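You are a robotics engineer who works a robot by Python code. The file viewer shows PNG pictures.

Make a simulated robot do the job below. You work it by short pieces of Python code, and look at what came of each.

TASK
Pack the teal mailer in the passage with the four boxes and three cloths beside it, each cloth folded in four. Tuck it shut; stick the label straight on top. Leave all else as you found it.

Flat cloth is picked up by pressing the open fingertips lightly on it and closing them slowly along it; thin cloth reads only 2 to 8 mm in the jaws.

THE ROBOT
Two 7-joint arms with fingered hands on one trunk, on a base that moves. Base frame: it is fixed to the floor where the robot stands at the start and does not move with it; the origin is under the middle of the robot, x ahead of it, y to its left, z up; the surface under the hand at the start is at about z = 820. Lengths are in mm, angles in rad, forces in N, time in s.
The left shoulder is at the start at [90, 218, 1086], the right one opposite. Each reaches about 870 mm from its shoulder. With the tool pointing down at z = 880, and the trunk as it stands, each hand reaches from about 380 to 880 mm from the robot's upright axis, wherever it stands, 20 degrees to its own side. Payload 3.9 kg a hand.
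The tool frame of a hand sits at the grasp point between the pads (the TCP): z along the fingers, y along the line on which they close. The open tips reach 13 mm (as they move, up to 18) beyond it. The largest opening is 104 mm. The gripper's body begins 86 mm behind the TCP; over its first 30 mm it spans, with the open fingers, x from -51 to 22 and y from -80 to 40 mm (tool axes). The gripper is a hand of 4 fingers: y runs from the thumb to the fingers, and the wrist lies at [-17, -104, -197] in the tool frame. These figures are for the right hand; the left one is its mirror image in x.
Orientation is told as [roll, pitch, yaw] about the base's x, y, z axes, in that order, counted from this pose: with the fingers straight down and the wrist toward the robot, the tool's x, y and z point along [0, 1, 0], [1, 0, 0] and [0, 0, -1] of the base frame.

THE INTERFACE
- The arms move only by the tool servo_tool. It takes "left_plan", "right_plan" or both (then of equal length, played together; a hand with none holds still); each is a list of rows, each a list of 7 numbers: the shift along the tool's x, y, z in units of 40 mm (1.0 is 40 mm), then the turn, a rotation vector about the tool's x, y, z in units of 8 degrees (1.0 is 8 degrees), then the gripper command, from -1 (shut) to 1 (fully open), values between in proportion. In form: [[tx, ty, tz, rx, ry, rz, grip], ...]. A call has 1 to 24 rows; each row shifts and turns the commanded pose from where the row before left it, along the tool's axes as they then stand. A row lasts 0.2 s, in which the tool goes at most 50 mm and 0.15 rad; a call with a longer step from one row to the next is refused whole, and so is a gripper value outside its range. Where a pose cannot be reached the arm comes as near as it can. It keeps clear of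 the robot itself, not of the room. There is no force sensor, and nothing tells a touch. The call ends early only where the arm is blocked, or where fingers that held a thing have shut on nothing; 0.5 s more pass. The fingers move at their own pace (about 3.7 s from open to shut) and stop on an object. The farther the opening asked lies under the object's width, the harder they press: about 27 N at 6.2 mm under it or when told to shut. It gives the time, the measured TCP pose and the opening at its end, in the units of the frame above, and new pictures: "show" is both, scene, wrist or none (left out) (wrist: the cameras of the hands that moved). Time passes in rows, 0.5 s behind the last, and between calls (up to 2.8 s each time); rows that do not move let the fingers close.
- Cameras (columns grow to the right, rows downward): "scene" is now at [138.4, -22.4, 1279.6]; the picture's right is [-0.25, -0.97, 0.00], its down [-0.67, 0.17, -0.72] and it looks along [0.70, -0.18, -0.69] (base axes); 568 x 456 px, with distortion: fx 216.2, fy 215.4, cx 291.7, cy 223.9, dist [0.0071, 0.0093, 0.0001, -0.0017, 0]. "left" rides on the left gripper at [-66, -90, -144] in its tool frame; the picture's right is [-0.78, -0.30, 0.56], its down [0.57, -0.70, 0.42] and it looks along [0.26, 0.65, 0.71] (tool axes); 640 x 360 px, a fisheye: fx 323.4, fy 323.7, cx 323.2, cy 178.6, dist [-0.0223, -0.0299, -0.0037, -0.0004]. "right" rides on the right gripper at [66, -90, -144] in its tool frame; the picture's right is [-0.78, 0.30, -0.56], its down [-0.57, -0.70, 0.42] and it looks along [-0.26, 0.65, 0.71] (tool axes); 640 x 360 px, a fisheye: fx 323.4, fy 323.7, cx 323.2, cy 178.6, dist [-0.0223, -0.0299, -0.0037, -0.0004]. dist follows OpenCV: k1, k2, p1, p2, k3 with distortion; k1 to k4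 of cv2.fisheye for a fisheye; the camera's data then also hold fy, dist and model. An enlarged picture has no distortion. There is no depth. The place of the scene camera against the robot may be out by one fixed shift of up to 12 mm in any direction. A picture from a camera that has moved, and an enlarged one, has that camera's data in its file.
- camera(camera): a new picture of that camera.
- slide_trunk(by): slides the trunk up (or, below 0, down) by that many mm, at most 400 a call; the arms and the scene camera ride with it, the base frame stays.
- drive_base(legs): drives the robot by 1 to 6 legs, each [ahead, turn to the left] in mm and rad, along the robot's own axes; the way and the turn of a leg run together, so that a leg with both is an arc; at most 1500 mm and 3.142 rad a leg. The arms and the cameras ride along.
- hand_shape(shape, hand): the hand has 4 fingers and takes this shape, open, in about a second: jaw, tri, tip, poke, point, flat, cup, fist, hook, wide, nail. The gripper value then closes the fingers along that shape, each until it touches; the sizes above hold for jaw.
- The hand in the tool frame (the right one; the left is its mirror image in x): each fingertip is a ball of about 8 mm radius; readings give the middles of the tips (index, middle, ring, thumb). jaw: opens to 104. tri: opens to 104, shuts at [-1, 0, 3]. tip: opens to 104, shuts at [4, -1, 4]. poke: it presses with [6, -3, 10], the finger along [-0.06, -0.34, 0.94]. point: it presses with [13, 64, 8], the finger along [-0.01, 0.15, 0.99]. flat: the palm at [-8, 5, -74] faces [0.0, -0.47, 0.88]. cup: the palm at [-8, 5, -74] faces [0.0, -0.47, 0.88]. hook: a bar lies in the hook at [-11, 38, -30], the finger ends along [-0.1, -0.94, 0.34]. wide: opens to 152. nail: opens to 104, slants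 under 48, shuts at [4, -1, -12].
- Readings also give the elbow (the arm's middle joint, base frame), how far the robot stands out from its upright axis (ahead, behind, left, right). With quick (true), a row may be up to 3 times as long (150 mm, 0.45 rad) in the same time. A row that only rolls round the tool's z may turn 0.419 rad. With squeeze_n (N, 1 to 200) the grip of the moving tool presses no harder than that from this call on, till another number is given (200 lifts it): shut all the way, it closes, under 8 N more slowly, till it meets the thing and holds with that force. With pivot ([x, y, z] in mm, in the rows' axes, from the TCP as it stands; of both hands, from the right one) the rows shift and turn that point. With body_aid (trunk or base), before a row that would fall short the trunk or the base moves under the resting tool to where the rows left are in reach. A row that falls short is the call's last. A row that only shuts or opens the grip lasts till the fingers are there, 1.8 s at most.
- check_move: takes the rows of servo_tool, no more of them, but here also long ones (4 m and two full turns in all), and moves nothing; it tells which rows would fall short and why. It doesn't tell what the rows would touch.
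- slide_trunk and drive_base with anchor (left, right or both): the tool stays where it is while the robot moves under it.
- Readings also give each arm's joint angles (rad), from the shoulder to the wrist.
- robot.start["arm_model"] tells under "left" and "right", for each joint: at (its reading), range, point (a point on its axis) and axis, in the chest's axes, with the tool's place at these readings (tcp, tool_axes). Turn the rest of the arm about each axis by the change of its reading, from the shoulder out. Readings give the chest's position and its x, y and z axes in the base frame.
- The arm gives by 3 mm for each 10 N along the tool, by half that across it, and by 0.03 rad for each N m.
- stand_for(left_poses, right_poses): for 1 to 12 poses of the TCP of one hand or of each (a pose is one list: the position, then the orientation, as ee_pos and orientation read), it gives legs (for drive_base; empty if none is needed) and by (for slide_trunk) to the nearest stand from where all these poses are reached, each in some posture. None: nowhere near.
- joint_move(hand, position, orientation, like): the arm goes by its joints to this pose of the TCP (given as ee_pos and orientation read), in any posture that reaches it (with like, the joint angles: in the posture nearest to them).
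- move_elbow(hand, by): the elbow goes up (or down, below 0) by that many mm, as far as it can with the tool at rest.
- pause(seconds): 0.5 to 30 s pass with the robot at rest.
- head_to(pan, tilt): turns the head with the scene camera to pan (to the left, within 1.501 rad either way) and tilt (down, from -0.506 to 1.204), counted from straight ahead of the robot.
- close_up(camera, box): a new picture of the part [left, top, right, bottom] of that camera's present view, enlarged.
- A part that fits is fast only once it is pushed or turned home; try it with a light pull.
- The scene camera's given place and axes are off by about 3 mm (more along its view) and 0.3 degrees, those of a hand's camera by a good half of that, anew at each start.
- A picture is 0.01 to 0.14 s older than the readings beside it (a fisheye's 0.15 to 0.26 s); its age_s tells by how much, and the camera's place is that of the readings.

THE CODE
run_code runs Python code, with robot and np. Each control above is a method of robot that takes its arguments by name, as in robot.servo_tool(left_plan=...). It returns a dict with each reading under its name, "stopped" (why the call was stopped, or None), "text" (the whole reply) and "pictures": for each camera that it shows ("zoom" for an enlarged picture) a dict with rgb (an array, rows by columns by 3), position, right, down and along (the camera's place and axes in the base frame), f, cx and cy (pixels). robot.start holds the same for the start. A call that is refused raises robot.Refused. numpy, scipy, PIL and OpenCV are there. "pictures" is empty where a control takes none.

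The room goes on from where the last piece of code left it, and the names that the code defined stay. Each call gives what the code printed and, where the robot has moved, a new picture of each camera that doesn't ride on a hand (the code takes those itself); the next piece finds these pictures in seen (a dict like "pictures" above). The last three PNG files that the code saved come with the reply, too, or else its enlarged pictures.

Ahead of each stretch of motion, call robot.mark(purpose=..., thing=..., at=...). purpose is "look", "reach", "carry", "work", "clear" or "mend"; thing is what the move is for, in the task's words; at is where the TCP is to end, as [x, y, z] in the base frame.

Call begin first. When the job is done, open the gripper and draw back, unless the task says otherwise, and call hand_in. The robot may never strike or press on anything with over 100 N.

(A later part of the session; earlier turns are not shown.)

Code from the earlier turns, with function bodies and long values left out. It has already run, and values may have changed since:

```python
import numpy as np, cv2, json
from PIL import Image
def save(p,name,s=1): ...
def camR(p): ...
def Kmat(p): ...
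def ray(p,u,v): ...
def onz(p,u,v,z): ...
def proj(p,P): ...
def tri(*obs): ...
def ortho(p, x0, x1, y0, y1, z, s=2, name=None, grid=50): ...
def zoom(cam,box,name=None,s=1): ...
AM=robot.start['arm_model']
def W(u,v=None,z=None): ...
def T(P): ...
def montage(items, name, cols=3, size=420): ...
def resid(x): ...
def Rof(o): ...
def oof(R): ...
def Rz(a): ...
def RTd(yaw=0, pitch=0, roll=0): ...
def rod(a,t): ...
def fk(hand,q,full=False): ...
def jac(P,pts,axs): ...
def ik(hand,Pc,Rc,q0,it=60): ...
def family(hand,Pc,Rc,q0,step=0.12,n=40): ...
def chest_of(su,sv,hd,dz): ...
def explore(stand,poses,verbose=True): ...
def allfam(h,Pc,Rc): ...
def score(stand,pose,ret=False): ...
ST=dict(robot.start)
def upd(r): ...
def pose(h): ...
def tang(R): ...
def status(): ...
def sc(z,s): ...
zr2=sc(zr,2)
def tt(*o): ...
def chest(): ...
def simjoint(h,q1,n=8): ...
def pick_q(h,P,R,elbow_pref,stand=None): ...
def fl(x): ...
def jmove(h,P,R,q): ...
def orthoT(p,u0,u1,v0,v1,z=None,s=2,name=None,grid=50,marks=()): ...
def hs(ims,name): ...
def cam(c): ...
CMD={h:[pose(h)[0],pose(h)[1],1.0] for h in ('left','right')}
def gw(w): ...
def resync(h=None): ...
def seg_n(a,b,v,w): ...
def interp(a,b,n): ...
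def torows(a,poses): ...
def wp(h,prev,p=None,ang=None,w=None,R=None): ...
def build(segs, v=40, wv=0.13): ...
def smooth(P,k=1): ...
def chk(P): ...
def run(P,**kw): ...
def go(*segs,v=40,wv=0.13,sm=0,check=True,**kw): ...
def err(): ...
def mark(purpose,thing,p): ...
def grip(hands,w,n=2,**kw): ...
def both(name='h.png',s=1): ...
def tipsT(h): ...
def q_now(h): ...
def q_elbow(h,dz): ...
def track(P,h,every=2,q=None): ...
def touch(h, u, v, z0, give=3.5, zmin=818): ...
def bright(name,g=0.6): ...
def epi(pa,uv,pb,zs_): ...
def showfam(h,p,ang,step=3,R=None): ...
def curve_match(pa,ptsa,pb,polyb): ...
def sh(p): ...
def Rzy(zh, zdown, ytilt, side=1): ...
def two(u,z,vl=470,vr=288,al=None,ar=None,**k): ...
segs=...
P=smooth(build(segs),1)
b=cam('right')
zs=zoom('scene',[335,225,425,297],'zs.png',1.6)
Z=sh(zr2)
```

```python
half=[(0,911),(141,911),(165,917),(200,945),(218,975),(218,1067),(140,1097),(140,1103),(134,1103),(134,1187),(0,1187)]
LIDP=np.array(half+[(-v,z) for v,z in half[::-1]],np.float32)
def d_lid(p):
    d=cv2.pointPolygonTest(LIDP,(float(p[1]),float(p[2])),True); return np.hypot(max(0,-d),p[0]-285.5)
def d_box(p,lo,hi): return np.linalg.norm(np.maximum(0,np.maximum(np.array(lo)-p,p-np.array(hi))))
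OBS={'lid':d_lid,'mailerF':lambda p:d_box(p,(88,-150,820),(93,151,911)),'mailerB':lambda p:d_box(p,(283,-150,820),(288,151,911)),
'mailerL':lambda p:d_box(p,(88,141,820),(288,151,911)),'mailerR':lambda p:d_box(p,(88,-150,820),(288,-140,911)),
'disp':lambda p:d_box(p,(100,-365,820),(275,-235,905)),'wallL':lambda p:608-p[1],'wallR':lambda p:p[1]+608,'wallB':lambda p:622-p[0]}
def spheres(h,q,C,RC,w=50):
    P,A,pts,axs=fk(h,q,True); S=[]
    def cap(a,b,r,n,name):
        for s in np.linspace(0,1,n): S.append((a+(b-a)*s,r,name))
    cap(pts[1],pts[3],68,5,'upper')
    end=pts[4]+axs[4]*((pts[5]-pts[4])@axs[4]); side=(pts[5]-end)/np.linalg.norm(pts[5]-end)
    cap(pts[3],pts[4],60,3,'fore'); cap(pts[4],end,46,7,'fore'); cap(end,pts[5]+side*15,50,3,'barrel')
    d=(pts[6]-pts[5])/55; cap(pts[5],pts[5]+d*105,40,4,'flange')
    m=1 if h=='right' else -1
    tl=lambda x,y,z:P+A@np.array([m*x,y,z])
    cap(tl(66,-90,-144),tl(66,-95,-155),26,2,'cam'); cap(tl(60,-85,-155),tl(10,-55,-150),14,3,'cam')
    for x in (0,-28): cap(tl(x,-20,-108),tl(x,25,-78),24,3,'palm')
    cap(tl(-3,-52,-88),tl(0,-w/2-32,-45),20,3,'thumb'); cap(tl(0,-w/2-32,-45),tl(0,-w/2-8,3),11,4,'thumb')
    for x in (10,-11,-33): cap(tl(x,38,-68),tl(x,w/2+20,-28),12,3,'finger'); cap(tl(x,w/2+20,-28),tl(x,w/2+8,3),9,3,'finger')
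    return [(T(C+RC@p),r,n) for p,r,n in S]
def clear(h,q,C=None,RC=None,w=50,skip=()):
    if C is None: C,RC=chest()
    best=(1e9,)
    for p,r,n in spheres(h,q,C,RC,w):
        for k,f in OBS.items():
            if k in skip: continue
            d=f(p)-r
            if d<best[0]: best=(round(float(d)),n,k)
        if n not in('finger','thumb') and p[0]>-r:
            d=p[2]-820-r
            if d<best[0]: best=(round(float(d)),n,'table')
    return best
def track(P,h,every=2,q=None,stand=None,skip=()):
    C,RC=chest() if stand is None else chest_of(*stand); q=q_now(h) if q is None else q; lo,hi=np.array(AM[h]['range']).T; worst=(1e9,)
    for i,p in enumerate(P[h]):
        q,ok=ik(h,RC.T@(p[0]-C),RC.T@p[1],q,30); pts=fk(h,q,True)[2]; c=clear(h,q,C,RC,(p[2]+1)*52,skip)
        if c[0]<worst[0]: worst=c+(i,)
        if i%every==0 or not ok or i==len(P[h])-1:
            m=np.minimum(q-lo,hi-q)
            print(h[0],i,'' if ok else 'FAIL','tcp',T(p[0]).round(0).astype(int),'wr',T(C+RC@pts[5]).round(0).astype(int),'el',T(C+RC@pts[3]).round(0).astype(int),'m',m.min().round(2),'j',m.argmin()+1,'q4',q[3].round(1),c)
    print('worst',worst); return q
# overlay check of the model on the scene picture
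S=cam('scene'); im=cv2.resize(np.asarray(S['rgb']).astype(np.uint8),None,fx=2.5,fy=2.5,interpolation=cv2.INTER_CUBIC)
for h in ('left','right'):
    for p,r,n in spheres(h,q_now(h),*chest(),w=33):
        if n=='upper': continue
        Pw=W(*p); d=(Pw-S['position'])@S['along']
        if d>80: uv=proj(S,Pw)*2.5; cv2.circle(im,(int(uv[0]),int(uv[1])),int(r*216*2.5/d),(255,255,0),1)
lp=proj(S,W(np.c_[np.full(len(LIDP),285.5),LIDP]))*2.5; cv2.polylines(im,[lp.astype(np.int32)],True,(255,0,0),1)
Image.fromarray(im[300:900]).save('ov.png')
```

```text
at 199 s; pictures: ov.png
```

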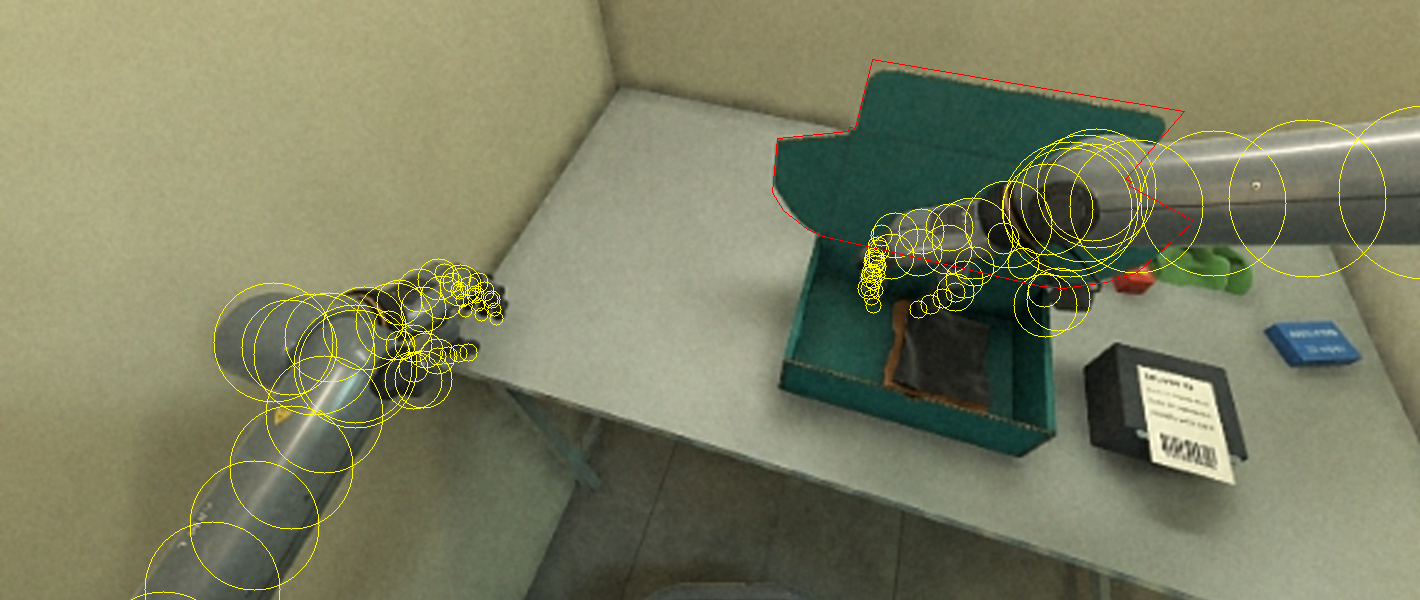

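```python
def repose(z,h,p,ang):
    P0,R0_=pose(h); P1,R1=W(*p),RTd(*ang); D=R1@R0_.T; q=dict(z)
    q['position']=P1+D@(np.array(z['position'])-P0)
    for k in ('right','down','along'): q[k]=D@np.array(z[k])
    return q
t68=montage([('left',330,130,90),('left',590,60,60)],'tmp.jpg',cols=2,size=700)[1]; t68=repose(t68,'left',(324.7,481.6,890.3),(-0.2,0.3,0.2))
t29=montage([('left',330,240,60),('left',330,240,60),('left',590,70,40)],'tmp.jpg',cols=2,size=600)[2]; t29=repose(t29,'left',(164,485.2,830.1),(0,0.86,-0.1))
print('yellow',[T(onz(t68,*p,818)).round(0) for p in [(1048,532),(998,519),(1253,403)]],[T(onz(t68,*p,836)).round(0) for p in [(1053,499),(1003,487),(1280,351),(1196,352)]])
print('white bottom',T(onz(t68,1319,229,818)).round(0),T(onz(t29,293,732,818)).round(0),tt((t68,1319,229),(t29,293,732)))
print('white top',tt((t68,1381,112),(t29,307,648)))
print('white bottom edge',T(onz(t68,1399,211,818)).round(0),T(onz(t29,365,705,818)).round(0))
for zz in (860,870,880): print(zz,[T(onz(t29,*p,zz)).round(0) for p in [(307,648),(341,601),(400,612)]])
a=cam('left'); save(a,'l.png',1.6)
```

```text
yellow [array([389., 209., 818.]), array([418., 209., 818.]), array([382., 126., 818.])] [array([392., 209., 836.]), array([419., 208., 836.]), array([385., 124., 836.]), array([414., 122., 836.])]
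white bottom [448.  23. 818.] [436.  26. 818.] (array([458.2,   2.8, 807.8]), [1.0, 1.0])
white top (array([459. ,   2.7, 844.1]), [0.6, 0.6])
white bottom edge [425.  21. 818.] [392.  26. 818.]
860 [array([414.,  51., 860.]), array([430.,  16., 860.]), array([357.,  63., 860.])]
870 [array([385.,  83., 870.]), array([399.,  51., 870.]), array([333.,  94., 870.])]
880 [array([356., 115., 880.]), array([369.,  86., 880.]), array([308., 125., 880.])]
at 199 s; pictures: l.png
```

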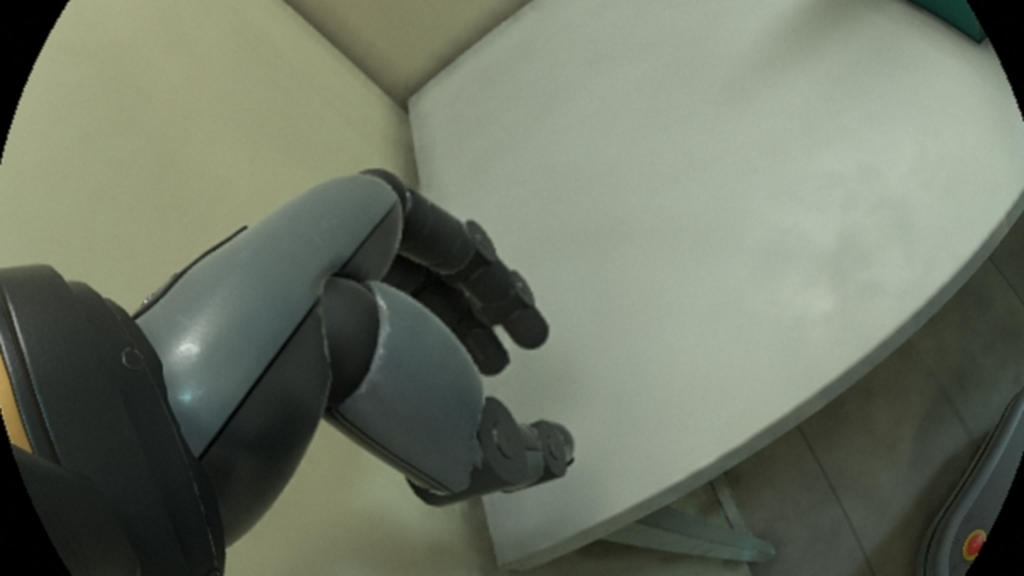

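```python
segs=[dict(right=dict(p=(160,-100,1030),ang=(65,-5))),dict(right=dict(p=(190,-350,1030),ang=(15,-10),w=50)),dict(right=dict(p=(385,-385,1000),ang=(0,-5))),dict(n=1)]
P=smooth(build(segs),1); print(chk(P)); q=track(P,'right',2); print(q.round(2))
```

```text
every row is in reach
r 0  tcp [164   9 989] wr [ 168 -101 1183] el [  -8 -319 1397] m 0.2 j 4 q4 2.3 (56, 'barrel', 'lid')
r 2  tcp [ 161  -64 1016] wr [ 139 -180 1206] el [-100 -361 1391] m 0.11 j 4 q4 2.4 (68, 'palm', 'lid')
r 4  tcp [ 164 -136 1030] wr [ 112 -249 1215] el [-175 -371 1379] m 0.11 j 4 q4 2.4 (62, 'finger', 'lid')
r 6  tcp [ 173 -207 1030] wr [  90 -306 1212] el [-216 -368 1375] m 0.14 j 2 q4 2.3 (51, 'finger', 'lid')
r 8  tcp [ 181 -279 1030] wr [  73 -357 1209] el [-237 -363 1377] m 0.07 j 2 q4 2.3 (70, 'finger', 'lid')
r 10  tcp [ 197 -343 1029] wr [  69 -394 1204] el [-227 -361 1393] m 0.11 j 2 q4 2.2 (104, 'thumb', 'disp')
r 12  tcp [ 255 -362 1020] wr [ 128 -402 1199] el [-157 -365 1404] m 0.36 j 2 q4 2.0 (96, 'thumb', 'disp')
r 14  tcp [ 320 -373 1010] wr [ 195 -401 1193] el [ -94 -360 1391] m 0.54 j 3 q4 1.8 (89, 'thumb', 'disp')
r 16  tcp [ 377 -384 1001] wr [ 256 -400 1188] el [ -38 -343 1375] m 0.56 j 3 q4 1.5 (96, 'cam', 'lid')
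r 17  tcp [ 385 -385 1000] wr [ 264 -402 1187] el [ -30 -340 1372] m 0.57 j 3 q4 1.5 (96, 'cam', 'lid')
worst (51, 'finger', 'lid', 6)
[ 1.3   1.75 -1.99  1.48  1.68 -0.19  0.36]
at 199 s; pictures: scene
```

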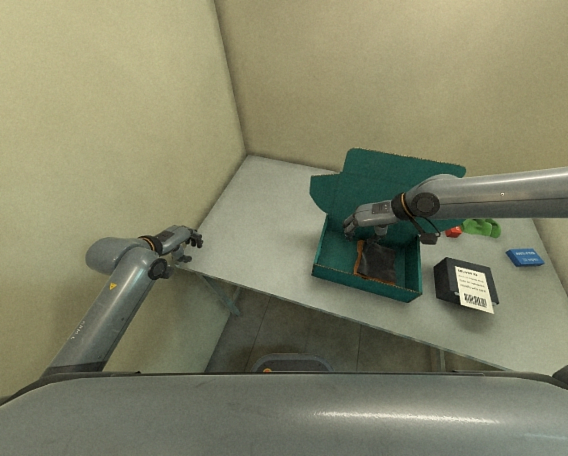

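```python
segs=[dict(right=dict(p=(168,-100,1015),ang=(75,0))),dict(right=dict(p=(200,-340,1010),ang=(25,-5),w=50)),dict(right=dict(p=(385,-385,990),ang=(0,-5))),dict(n=1)]
P=smooth(build(segs),1); q=track(P,'right',3,q_elbow('right',-260)); print(q.round(2))
```

```text
r 0  tcp [166   9 985] wr [ 176  -97 1182] el [ -91 -325 1144] m 0.25 j 4 q4 2.3 (48, 'barrel', 'lid')
r 3  tcp [ 169 -100 1012] wr [ 158 -205 1209] el [-158 -358 1172] m 0.24 j 4 q4 2.3 (59, 'palm', 'lid')
r 6  tcp [ 182 -203 1013] wr [ 127 -302 1206] el [-219 -356 1168] m 0.3 j 4 q4 2.2 (42, 'finger', 'lid')
r 9  tcp [ 195 -306 1011] wr [ 103 -382 1199] el [-246 -348 1161] m 0.44 j 4 q4 2.1 (71, 'finger', 'lid')
r 12  tcp [ 274 -358 1002] wr [ 161 -406 1189] el [-186 -352 1157] m 0.7 j 4 q4 1.8 (80, 'thumb', 'disp')
r 15  tcp [ 376 -383  991] wr [ 255 -399 1178] el [ -91 -334 1158] m 1.06 j 4 q4 1.5 (90, 'cam', 'lid')
r 16  tcp [ 385 -385  990] wr [ 264 -402 1177] el [ -80 -331 1159] m 1.08 j 6 q4 1.4 (91, 'cam', 'lid')
worst (37, 'finger', 'lid', 7)
[ 0.01  1.04  0.2   1.4   0.97 -0.93  0.06]
at 199 s; pictures: none, as the robot has not moved
```

```python
mark('reach','green cloth',(440,-362,833))
upd(robot.move_elbow(hand='right',by=-250)); print(T(ST['right_elbow']).round(0))
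c=chk(P); print(c); track(P,'right',8)
if c=='every row is in reach': run(P)
upd(robot.slide_trunk(by=-70,anchor='left')); resync('right'); status()
b=cam('right'); save(b,'r.png',1.6)
zs=zoom('scene',[440,170,540,250],'zs.png',1.6)
```

```text
[ -65. -311. 1142.]
every row is in reach
r 0  tcp [166   9 985] wr [ 176  -97 1182] el [ -87 -331 1157] m 0.26 j 4 q4 2.3 (48, 'barrel', 'lid')
r 8  tcp [ 191 -271 1011] wr [ 110 -357 1201] el [-242 -358 1178] m 0.39 j 4 q4 2.1 (54, 'finger', 'lid')
r 16  tcp [ 385 -385  990] wr [ 264 -402 1177] el [ -82 -337 1171] m 1.11 j 4 q4 1.4 (91, 'cam', 'lid')
worst (37, 'finger', 'lid', 7)
t 206.9 stopped None
left T [ 19.6 513.3 907.1] ypr [ 0.2 -4.9  0.2] grip 29.8 jaw elbow [-437.  470. 1009.] q [-0.37  0.64  0.03  2.38  0.61 -1.15  0.07]
right T [ 382.4 -386.3  919.5] ypr [-0.2 -5.   0. ] grip 49.0 tri elbow [ -84. -331. 1091.] q [-0.    1.04  0.2   1.41  0.97 -0.92  0.06]
base [-316.   91.] 16.9 chest z 1231.7 out [590.0, 240.0, 470.0, 720.0]
at 207 s; pictures: scene, r.png, zs.png
```

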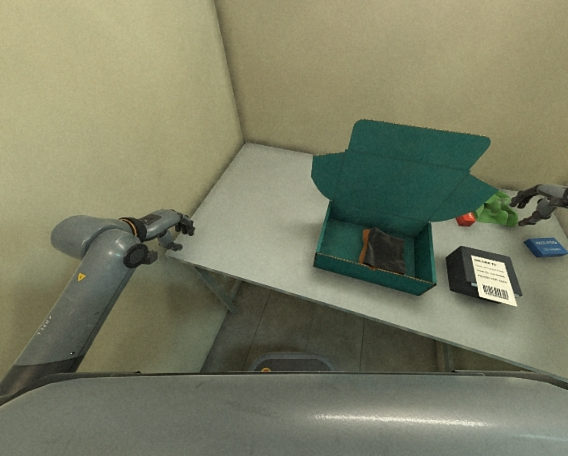

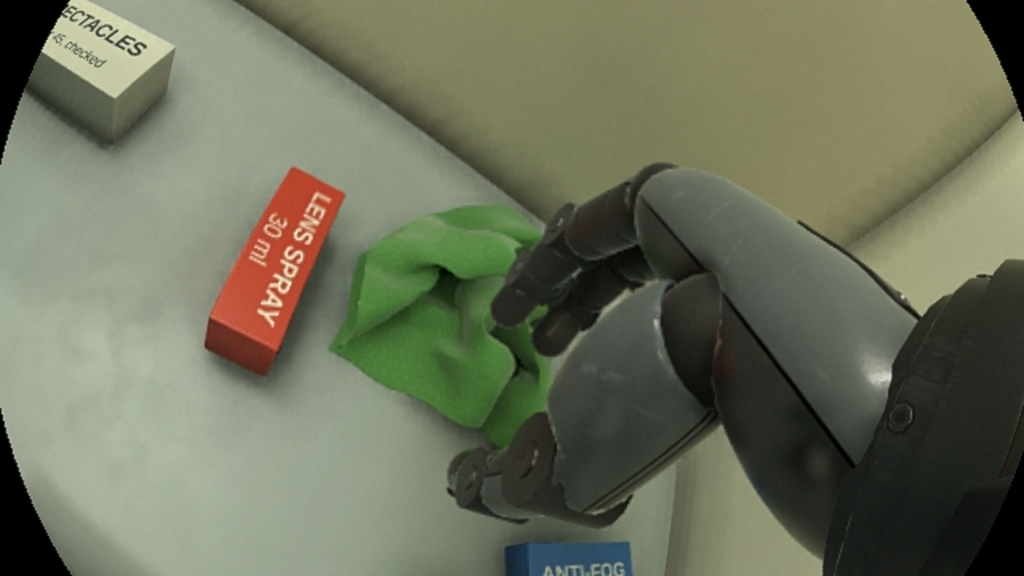

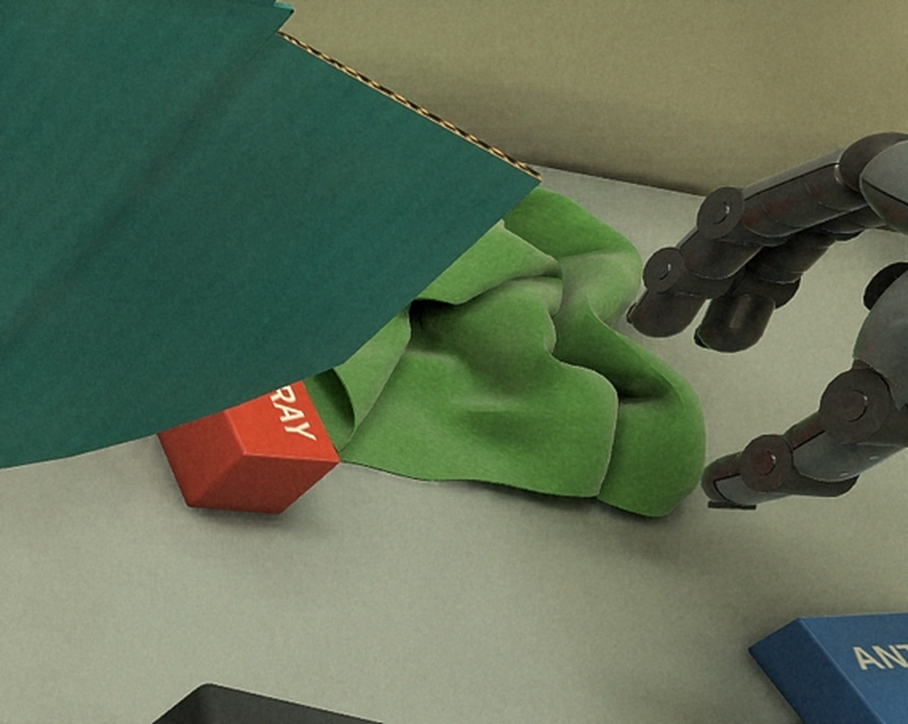

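```python
G=montage([('right',255,200,65),('right',60,55,55)],'m.png',cols=2,size=800)
hs([orthoT(b,330,600,-520,60,s=2,z=z) for z in (821,)],'o.png')
bG=b
```

```text
at 207 s; pictures: m.png, o.png
```

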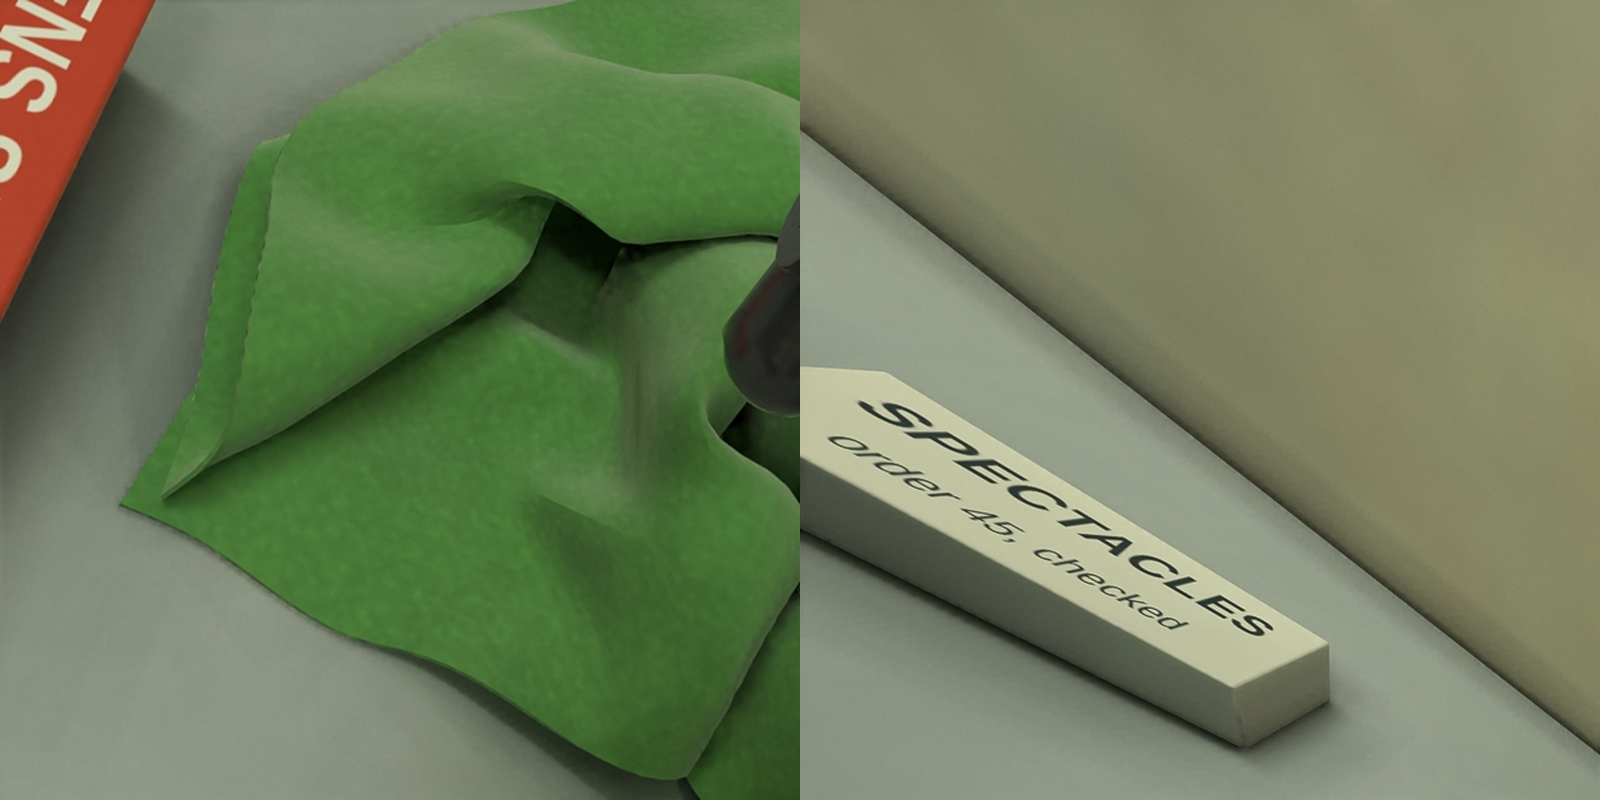

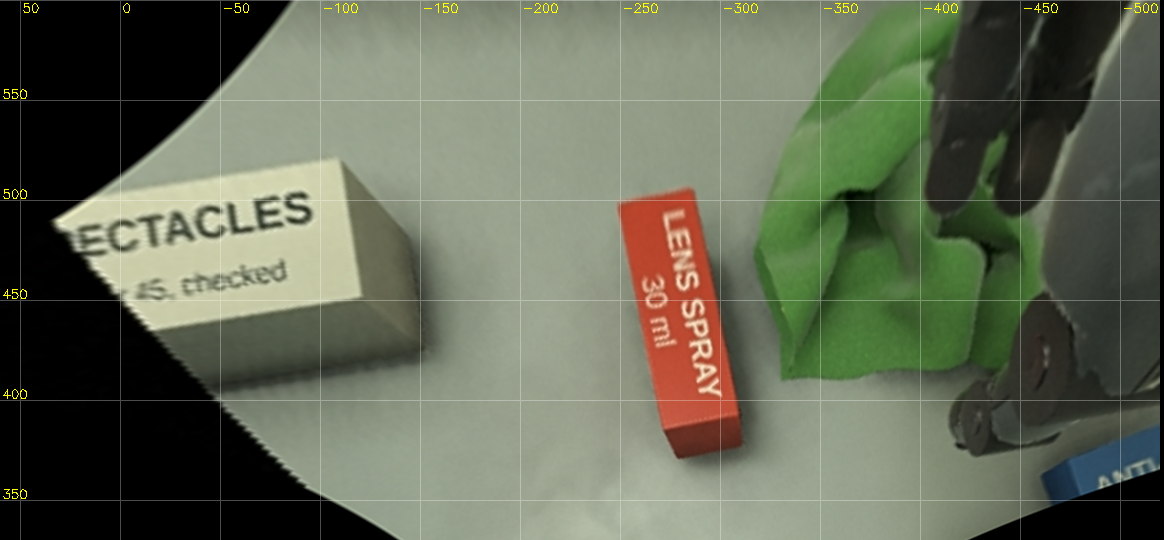

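```python
Z=sh(zr2)
print('lower tip',tt((G[0],120,506),(Z,330,541)),T(onz(G[0],120,506,822)).round(0))
print('upper tip',tt((G[0],163,497),(Z,339,530)))
curve_match(G[0],[(222,445),(235,390),(245,330),(262,250),(275,175)],Z,[(339,530),(335,490),(318,470),(297,452),(265,435),(250,410),(248,360)])
print()
curve_match(G[0],[(215,460),(300,412),(400,355),(470,310),(525,265)],Z,[(339,530),(342,505),(351,480),(358,430),(355,395),(348,380)])
print('white',[T(onz(G[1],*p,821)).round(0) for p in [(1246,748),(1330,703),(800,537)]])
for zz in (855,860,865): print(zz,[T(onz(G[1],*p,zz)).round(0) for p in [(1233,688),(1328,643),(889,372),(800,457)]])
```

```text
lower tip (array([ 406.3, -331.9,  825. ]), [1.2, 1.2]) [ 409. -331.  822.]
upper tip (array([ 409.1, -335.8,  827.9]), [1.3, 1.3])
(222, 445) [ 418. -337.  834.] [0.0, 0.0]
(235, 390) [ 422. -334.  841.] [0.1, 0.1]
(245, 330) [ 430. -331.  842.] [0.0, 0.0]
(262, 250) [ 444. -327.  840.] [0.0, 0.0]
(275, 175) [ 461. -322.  835.] [0.1, 0.1]

(215, 460) [ 411. -337.  841.] [0.0, 0.0]
(300, 412) [ 421. -343.  846.] [0.0, 0.0]
(400, 355) [ 439. -350.  845.] [0.0, 0.0]
(470, 310) [ 454. -356.  843.] [0.1, 0.1]
(525, 265) [ 469. -360.  842.] [0.1, 0.1]
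white [array([ 426., -153.,  821.]), array([ 481., -146.,  821.]), array([400., -22., 821.])]
855 [array([ 426., -151.,  855.]), array([ 485., -141.,  855.]), array([463.,  13., 855.]), array([407., -33., 855.])]
860 [array([ 423., -155.,  860.]), array([ 480., -146.,  860.]), array([458.,   4., 860.]), array([404., -40., 860.])]
865 [array([ 419., -159.,  865.]), array([ 475., -150.,  865.]), array([453.,  -4., 865.]), array([401., -48., 865.])]
at 207 s; pictures: none, as the robot has not moved
```

```python
segs=[dict(right=dict(p=(435,-376,875),ang=(-20,0),w=38),n=4),dict(right=dict(p=(443,-374,850)),n=2),dict(n=1)]
P=build(segs); c=chk(P); print(c); track(P,'right',3)
if c=='every row is in reach': run(P)
b=cam('right'); G2=montage([('right',300,235,75)],'m.png',cols=1,size=800)
hs([orthoT(b,380,520,-460,-290,s=4,z=824,marks=tipsT('right'))],'o.png')
```

```text
every row is in reach
r 0  tcp [ 396 -384  908] wr [ 277 -390 1098] el [ -67 -322 1086] m 1.08 j 6 q4 1.3 (58, 'thumb', 'disp')
r 3  tcp [ 435 -376  875] wr [ 331 -356 1072] el [ -11 -280 1081] m 1.03 j 4 q4 1.1 (34, 'fore', 'lid')
r 6  tcp [ 443 -374  850] wr [ 339 -354 1047] el [   1 -266 1078] m 0.92 j 4 q4 1.0 (31, 'fore', 'lid')
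worst (31, 'fore', 'lid', 5)
at 209 s; pictures: scene, m.png, o.png
```

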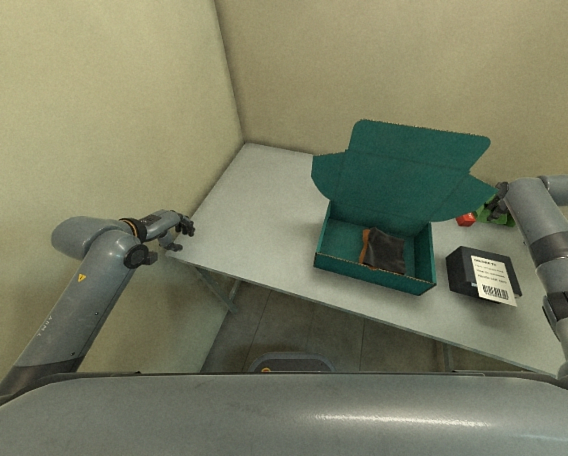

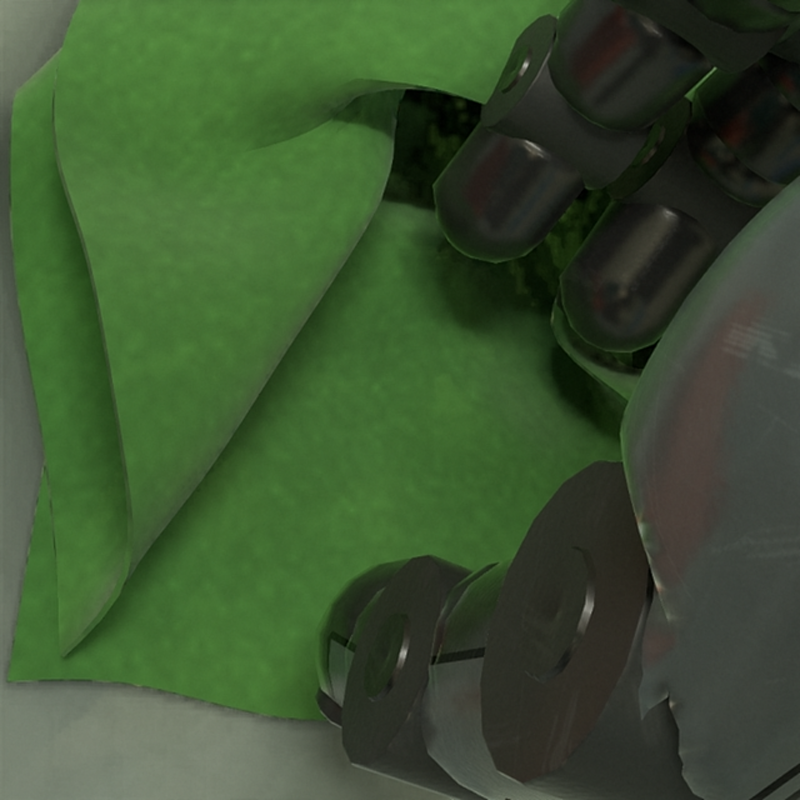

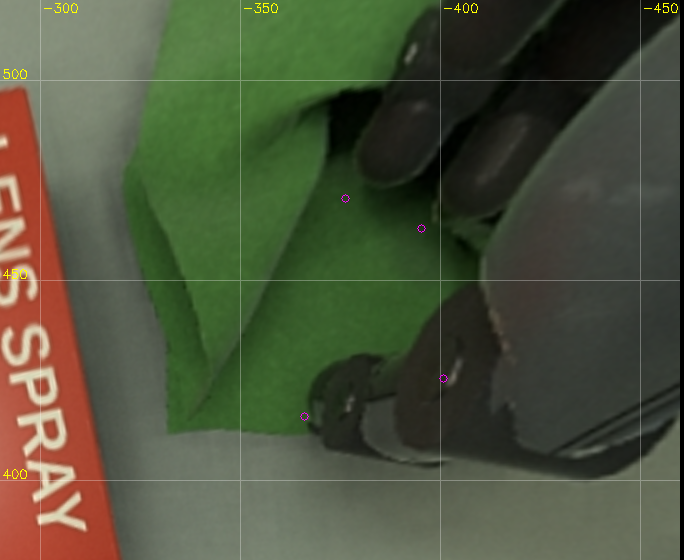

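```python
touch('right',445,-371,831.5,give=3.5)
mark('work','green cloth',(445,-371,835))
grip('right',0,n=2,squeeze_n=14); err()
G2=montage([('right',300,235,75)],'m.png',cols=1,size=800)
```

```text
z 831.5 give 5.0
left meas-cmd [-2.4 -1.1  1.1] rot [0.11 0.07 0.19] w 29.8 tips [[-9.2, 23.6, 4.0], [10.9, 23.1, 3.8], [31.2, 23.1, 0.5], [-0.1, -22.4, 3.7]]
right meas-cmd [-0.  -0.5  6. ] rot [-0.21 -0.23 -0.1 ] w 0.0 tips [[6.8, 4.3, 4.7], [-11.0, 2.9, 4.0], [-29.7, -7.4, -61.0], [-1.3, -9.7, 3.6]]
at 213 s; pictures: scene, m.png
```

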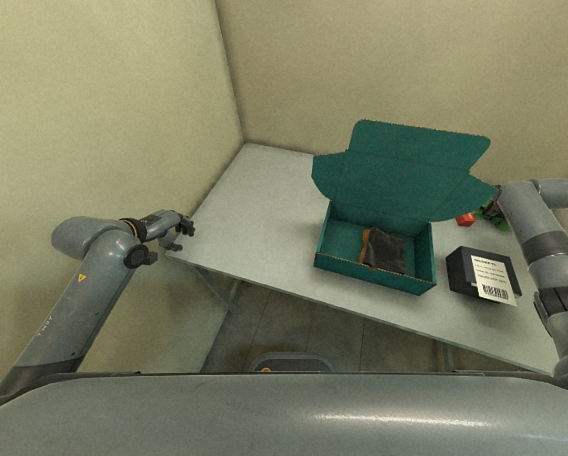

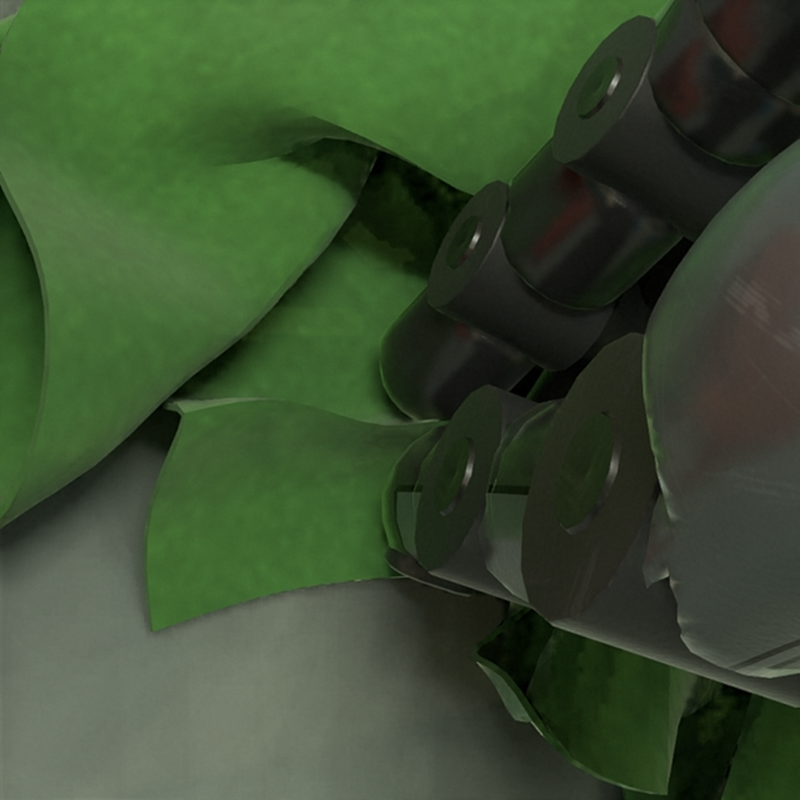

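```python
segs=[dict(right=dict(p=(443,-375,880)),v=20),dict(right=dict(p=(425,-395,1060),ang=(5,-12)),v=30),dict(n=1)]
P=smooth(build(segs),1); print(chk(P)); q=track(P,'right',3)
saveC=list(CMD['right']); CMD['right']=[W(425,-395,1275),RTd(5,-12),-1]
segs2=[dict(right=dict(p=(205,-360,1275),ang=(45,-12))),dict(right=dict(p=(185,-50,1275),ang=(70,-12))),dict(right=dict(p=(215,300,1275),ang=(62,-20)))]
P2=smooth(build(segs2),2); q=track(P2,'right',3,q,stand=(-316,91,16.9,1231.7-1070.9+215)); print(q.round(2))
CMD['right']=saveC
```

```text
every row is in reach
r 0  tcp [ 444 -372  848] wr [ 340 -352 1044] el [   3 -261 1079] m 0.89 j 4 q4 0.9 (29, 'fore', 'lid')
r 3  tcp [ 440 -378  906] wr [ 330 -364 1099] el [ -12 -286 1090] m 1.04 j 6 q4 1.1 (42, 'fore', 'lid')
r 6  tcp [ 433 -386  983] wr [ 304 -392 1165] el [ -35 -316 1111] m 1.01 j 6 q4 1.3 (90, 'cam', 'lid')
r 9  tcp [ 426 -394 1054] wr [ 285 -423 1224] el [ -44 -333 1134] m 0.96 j 6 q4 1.3 (120, 'barrel', 'wallR')
r 10  tcp [ 425 -395 1060] wr [ 284 -424 1230] el [ -43 -334 1137] m 0.95 j 6 q4 1.3 (119, 'barrel', 'wallR')
worst (29, 'fore', 'lid', 0)
r 0  tcp [ 388 -389 1275] wr [ 252 -434 1446] el [ -76 -351 1344] m 0.9 j 6 q4 1.5 (109, 'barrel', 'wallR')
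r 3  tcp [ 278 -372 1275] wr [ 165 -461 1446] el [-150 -362 1321] m 0.68 j 6 q4 1.7 (83, 'barrel', 'wallR')
r 6  tcp [ 205 -319 1275] wr [ 122 -437 1446] el [-191 -356 1303] m 0.5 j 6 q4 1.9 (109, 'barrel', 'wallR')
r 9  tcp [ 195 -205 1275] wr [ 132 -335 1446] el [-186 -351 1295] m 0.33 j 4 q4 2.2 (124, 'finger', 'lid')
r 12  tcp [ 188  -89 1275] wr [ 147 -227 1446] el [-150 -351 1300] m 0.18 j 4 q4 2.3 (99, 'finger', 'lid')
r 15  tcp [ 192   28 1275] wr [ 152 -116 1441] el [ -88 -341 1313] m 0.1 j 4 q4 2.4 (97, 'finger', 'lid')
r 18  tcp [ 202  144 1275] wr [ 152   -4 1434] el [ -10 -289 1305] m 0.14 j 4 q4 2.4 (92, 'finger', 'lid')
r 21  tcp [ 212  261 1275] wr [ 152  108 1427] el [  44 -193 1282] m 0.34 j 4 q4 2.2 (145, 'finger', 'lid')
r 22  tcp [ 215  300 1275] wr [ 152  146 1424] el [  54 -158 1280] m 0.44 j 4 q4 2.1 (174, 'fore', 'lid')
worst (79, 'barrel', 'wallR', 4)
[ 0.7   0.61 -0.74  2.08  0.61 -1.07  0.46]
at 213 s; pictures: scene
```

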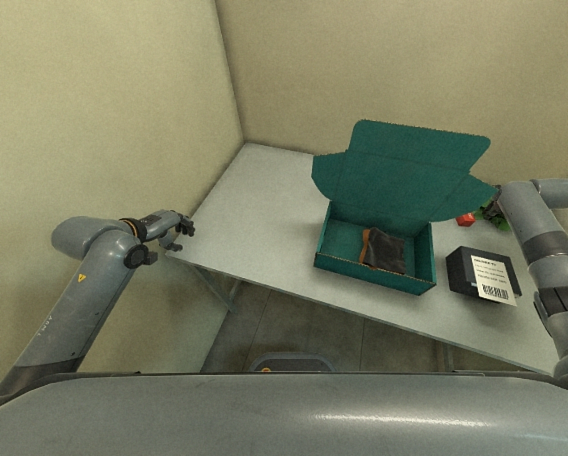

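```python
mark('carry','green cloth',(215,300,1130))
run(P); upd(robot.slide_trunk(by=215)); resync(); status(); err()
b=cam('right'); save(b,'r.png',1.4)
zs=zoom('scene',[420,90,568,260],'zs.png',1.6)
```

```text
t 219.2 stopped None
left T [  19.1  513.5 1120.3] ypr [ 0.2 -4.9  0.1] grip 29.8 jaw elbow [-438.  470. 1224.] q [-0.38  0.64  0.03  2.38  0.61 -1.15  0.07]
right T [ 424.9 -396.2 1274.5] ypr [  5.1 -11.8  -0.1] grip 0.0 tri elbow [ -44. -335. 1351.] q [ 0.19  1.18  0.29  1.33  1.13 -1.06 -0.1 ]
base [-316.   91.] 16.9 chest z 1446.3 out [600.0, 240.0, 470.0, 740.0]
left meas-cmd [0. 0. 0.] rot [0. 0. 0.] w 29.8 tips [[-9.2, 23.6, 4.0], [10.9, 23.1, 3.8], [31.2, 23.1, 0.5], [-0.1, -22.4, 3.7]]
right meas-cmd [0. 0. 0.] rot [0. 0. 0.] w 0.0 tips [[7.5, 3.9, 3.8], [-11.0, 2.9, 4.0], [-29.0, -4.3, -64.7], [-1.3, -9.7, 3.6]]
at 220 s; pictures: scene, r.png, zs.png
```

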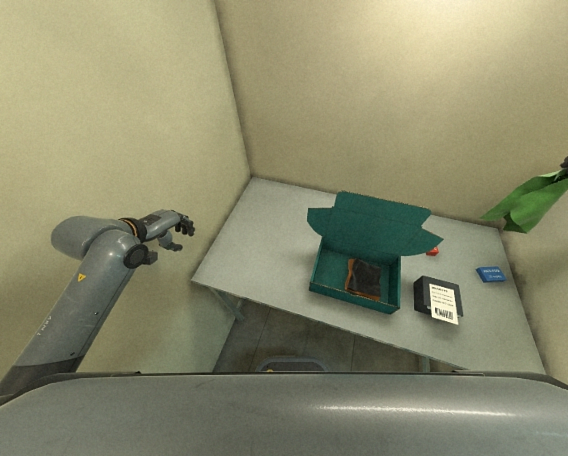

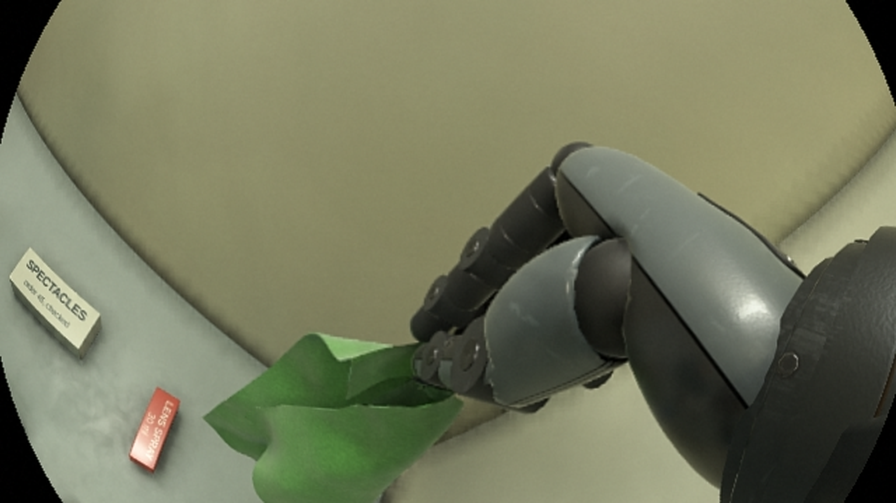

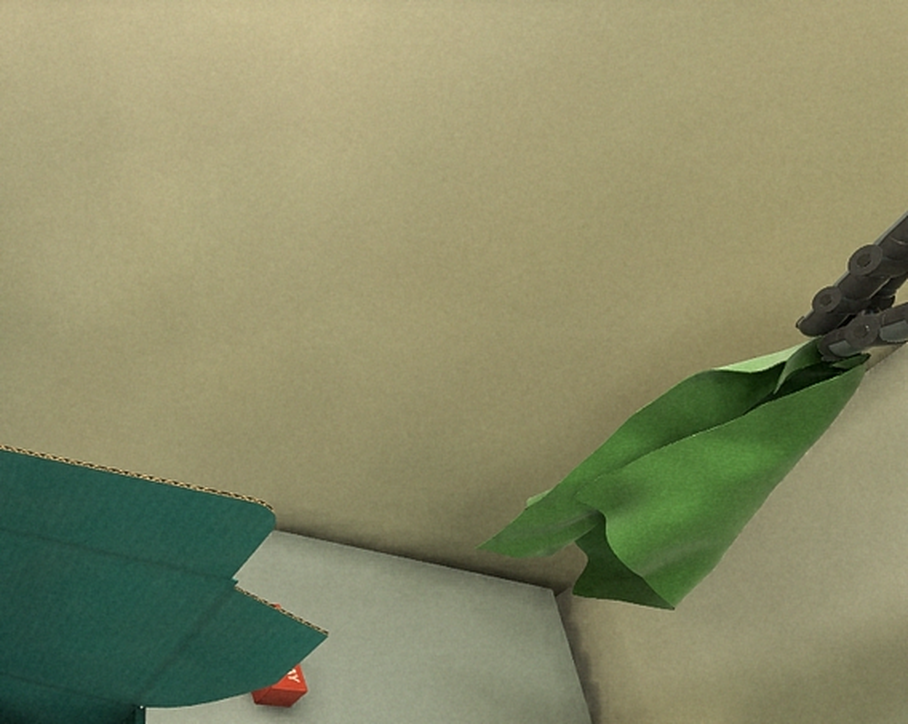

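```python
status()
p=cam('scene'); save(p['rgb'],'s.png') if False else None
import inspect
```

```text
t 219.2 stopped None
left T [  19.1  513.5 1120.3] ypr [ 0.2 -4.9  0.1] grip 29.8 jaw elbow [-438.  470. 1224.] q [-0.38  0.64  0.03  2.38  0.61 -1.15  0.07]
right T [ 424.9 -396.2 1274.5] ypr [  5.1 -11.8  -0.1] grip 0.0 tri elbow [ -44. -335. 1351.] q [ 0.19  1.18  0.29  1.33  1.13 -1.06 -0.1 ]
base [-316.   91.] 16.9 chest z 1446.3 out [600.0, 240.0, 470.0, 740.0]
at 221 s; pictures: none, as the robot has not moved
```

```python
p=cam('scene'); save(p,'s.png',2)
```

```text
at 221 s; pictures: s.png
```

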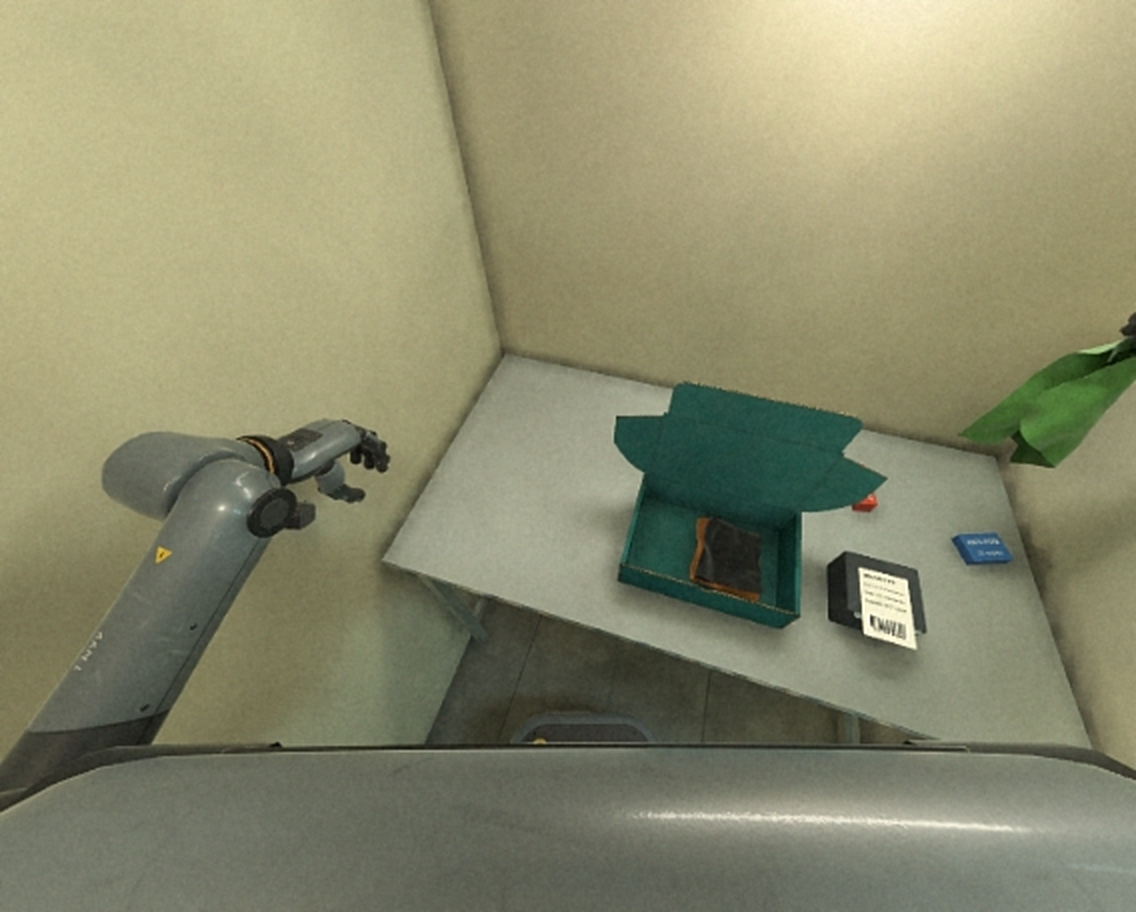

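```python
pr=cam('right'); save(pr,'r.png',2)
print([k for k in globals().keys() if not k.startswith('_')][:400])
segs=[dict(right=dict(p=(205,-360,1275),ang=(45,-8,0))),dict(right=dict(p=(185,-50,1275),ang=(80,-5,0))),dict(right=dict(p=(215,300,1275),ang=(62,-20,0)))]
P=build(segs,v=30); smooth(P,3); track(P,'right',3); print(chk(P))
```

```text
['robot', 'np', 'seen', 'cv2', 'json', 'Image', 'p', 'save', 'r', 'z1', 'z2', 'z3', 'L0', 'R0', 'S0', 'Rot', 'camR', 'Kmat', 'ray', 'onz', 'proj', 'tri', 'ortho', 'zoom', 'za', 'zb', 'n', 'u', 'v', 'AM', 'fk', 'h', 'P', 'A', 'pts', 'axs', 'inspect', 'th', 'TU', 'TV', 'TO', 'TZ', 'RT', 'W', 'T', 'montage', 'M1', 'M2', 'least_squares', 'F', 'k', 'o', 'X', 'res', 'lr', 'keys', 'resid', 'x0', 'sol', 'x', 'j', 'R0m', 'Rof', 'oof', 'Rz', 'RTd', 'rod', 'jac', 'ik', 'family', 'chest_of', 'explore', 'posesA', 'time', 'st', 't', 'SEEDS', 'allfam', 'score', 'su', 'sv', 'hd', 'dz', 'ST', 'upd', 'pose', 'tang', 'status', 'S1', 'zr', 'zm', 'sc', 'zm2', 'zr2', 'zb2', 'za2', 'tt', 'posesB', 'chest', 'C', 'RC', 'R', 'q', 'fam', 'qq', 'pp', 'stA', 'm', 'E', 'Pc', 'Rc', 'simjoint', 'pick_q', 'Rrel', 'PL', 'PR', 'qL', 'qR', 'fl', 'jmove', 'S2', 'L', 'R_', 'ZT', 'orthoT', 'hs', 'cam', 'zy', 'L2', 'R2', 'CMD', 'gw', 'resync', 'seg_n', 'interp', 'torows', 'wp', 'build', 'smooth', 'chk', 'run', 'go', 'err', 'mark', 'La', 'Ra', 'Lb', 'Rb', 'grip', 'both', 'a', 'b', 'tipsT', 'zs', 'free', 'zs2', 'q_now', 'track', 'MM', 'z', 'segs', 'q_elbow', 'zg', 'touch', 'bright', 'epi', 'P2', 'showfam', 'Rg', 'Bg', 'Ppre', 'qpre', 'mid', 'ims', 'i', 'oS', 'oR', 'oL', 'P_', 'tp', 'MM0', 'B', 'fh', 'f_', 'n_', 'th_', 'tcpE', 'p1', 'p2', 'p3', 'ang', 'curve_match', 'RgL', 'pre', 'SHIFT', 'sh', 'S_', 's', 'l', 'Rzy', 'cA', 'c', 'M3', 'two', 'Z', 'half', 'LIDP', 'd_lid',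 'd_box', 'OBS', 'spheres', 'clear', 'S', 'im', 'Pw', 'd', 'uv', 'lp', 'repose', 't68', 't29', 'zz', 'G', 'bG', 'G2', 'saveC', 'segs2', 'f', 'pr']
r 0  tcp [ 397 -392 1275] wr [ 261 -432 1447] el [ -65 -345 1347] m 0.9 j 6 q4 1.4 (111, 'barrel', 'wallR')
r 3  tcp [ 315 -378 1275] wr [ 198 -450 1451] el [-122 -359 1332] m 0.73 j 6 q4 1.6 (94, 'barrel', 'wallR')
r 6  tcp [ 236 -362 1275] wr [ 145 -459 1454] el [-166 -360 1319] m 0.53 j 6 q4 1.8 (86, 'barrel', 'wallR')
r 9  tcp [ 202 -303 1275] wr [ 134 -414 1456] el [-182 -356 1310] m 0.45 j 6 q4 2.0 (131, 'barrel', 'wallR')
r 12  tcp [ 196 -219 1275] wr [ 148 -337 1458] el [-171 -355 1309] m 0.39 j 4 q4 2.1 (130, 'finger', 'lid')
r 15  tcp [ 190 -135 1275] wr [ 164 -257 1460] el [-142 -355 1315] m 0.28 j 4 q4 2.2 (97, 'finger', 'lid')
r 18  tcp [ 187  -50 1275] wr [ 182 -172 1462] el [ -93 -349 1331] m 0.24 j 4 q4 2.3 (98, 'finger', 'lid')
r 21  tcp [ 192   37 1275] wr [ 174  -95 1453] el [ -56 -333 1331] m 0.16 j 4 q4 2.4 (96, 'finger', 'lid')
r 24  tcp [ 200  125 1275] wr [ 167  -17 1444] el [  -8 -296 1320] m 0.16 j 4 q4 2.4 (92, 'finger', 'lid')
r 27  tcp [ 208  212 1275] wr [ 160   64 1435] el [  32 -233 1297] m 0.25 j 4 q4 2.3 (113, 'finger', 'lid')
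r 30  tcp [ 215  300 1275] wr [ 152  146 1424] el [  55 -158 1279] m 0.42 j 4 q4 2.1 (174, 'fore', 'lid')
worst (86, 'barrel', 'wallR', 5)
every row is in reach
at 221 s; pictures: scene, r.png
```

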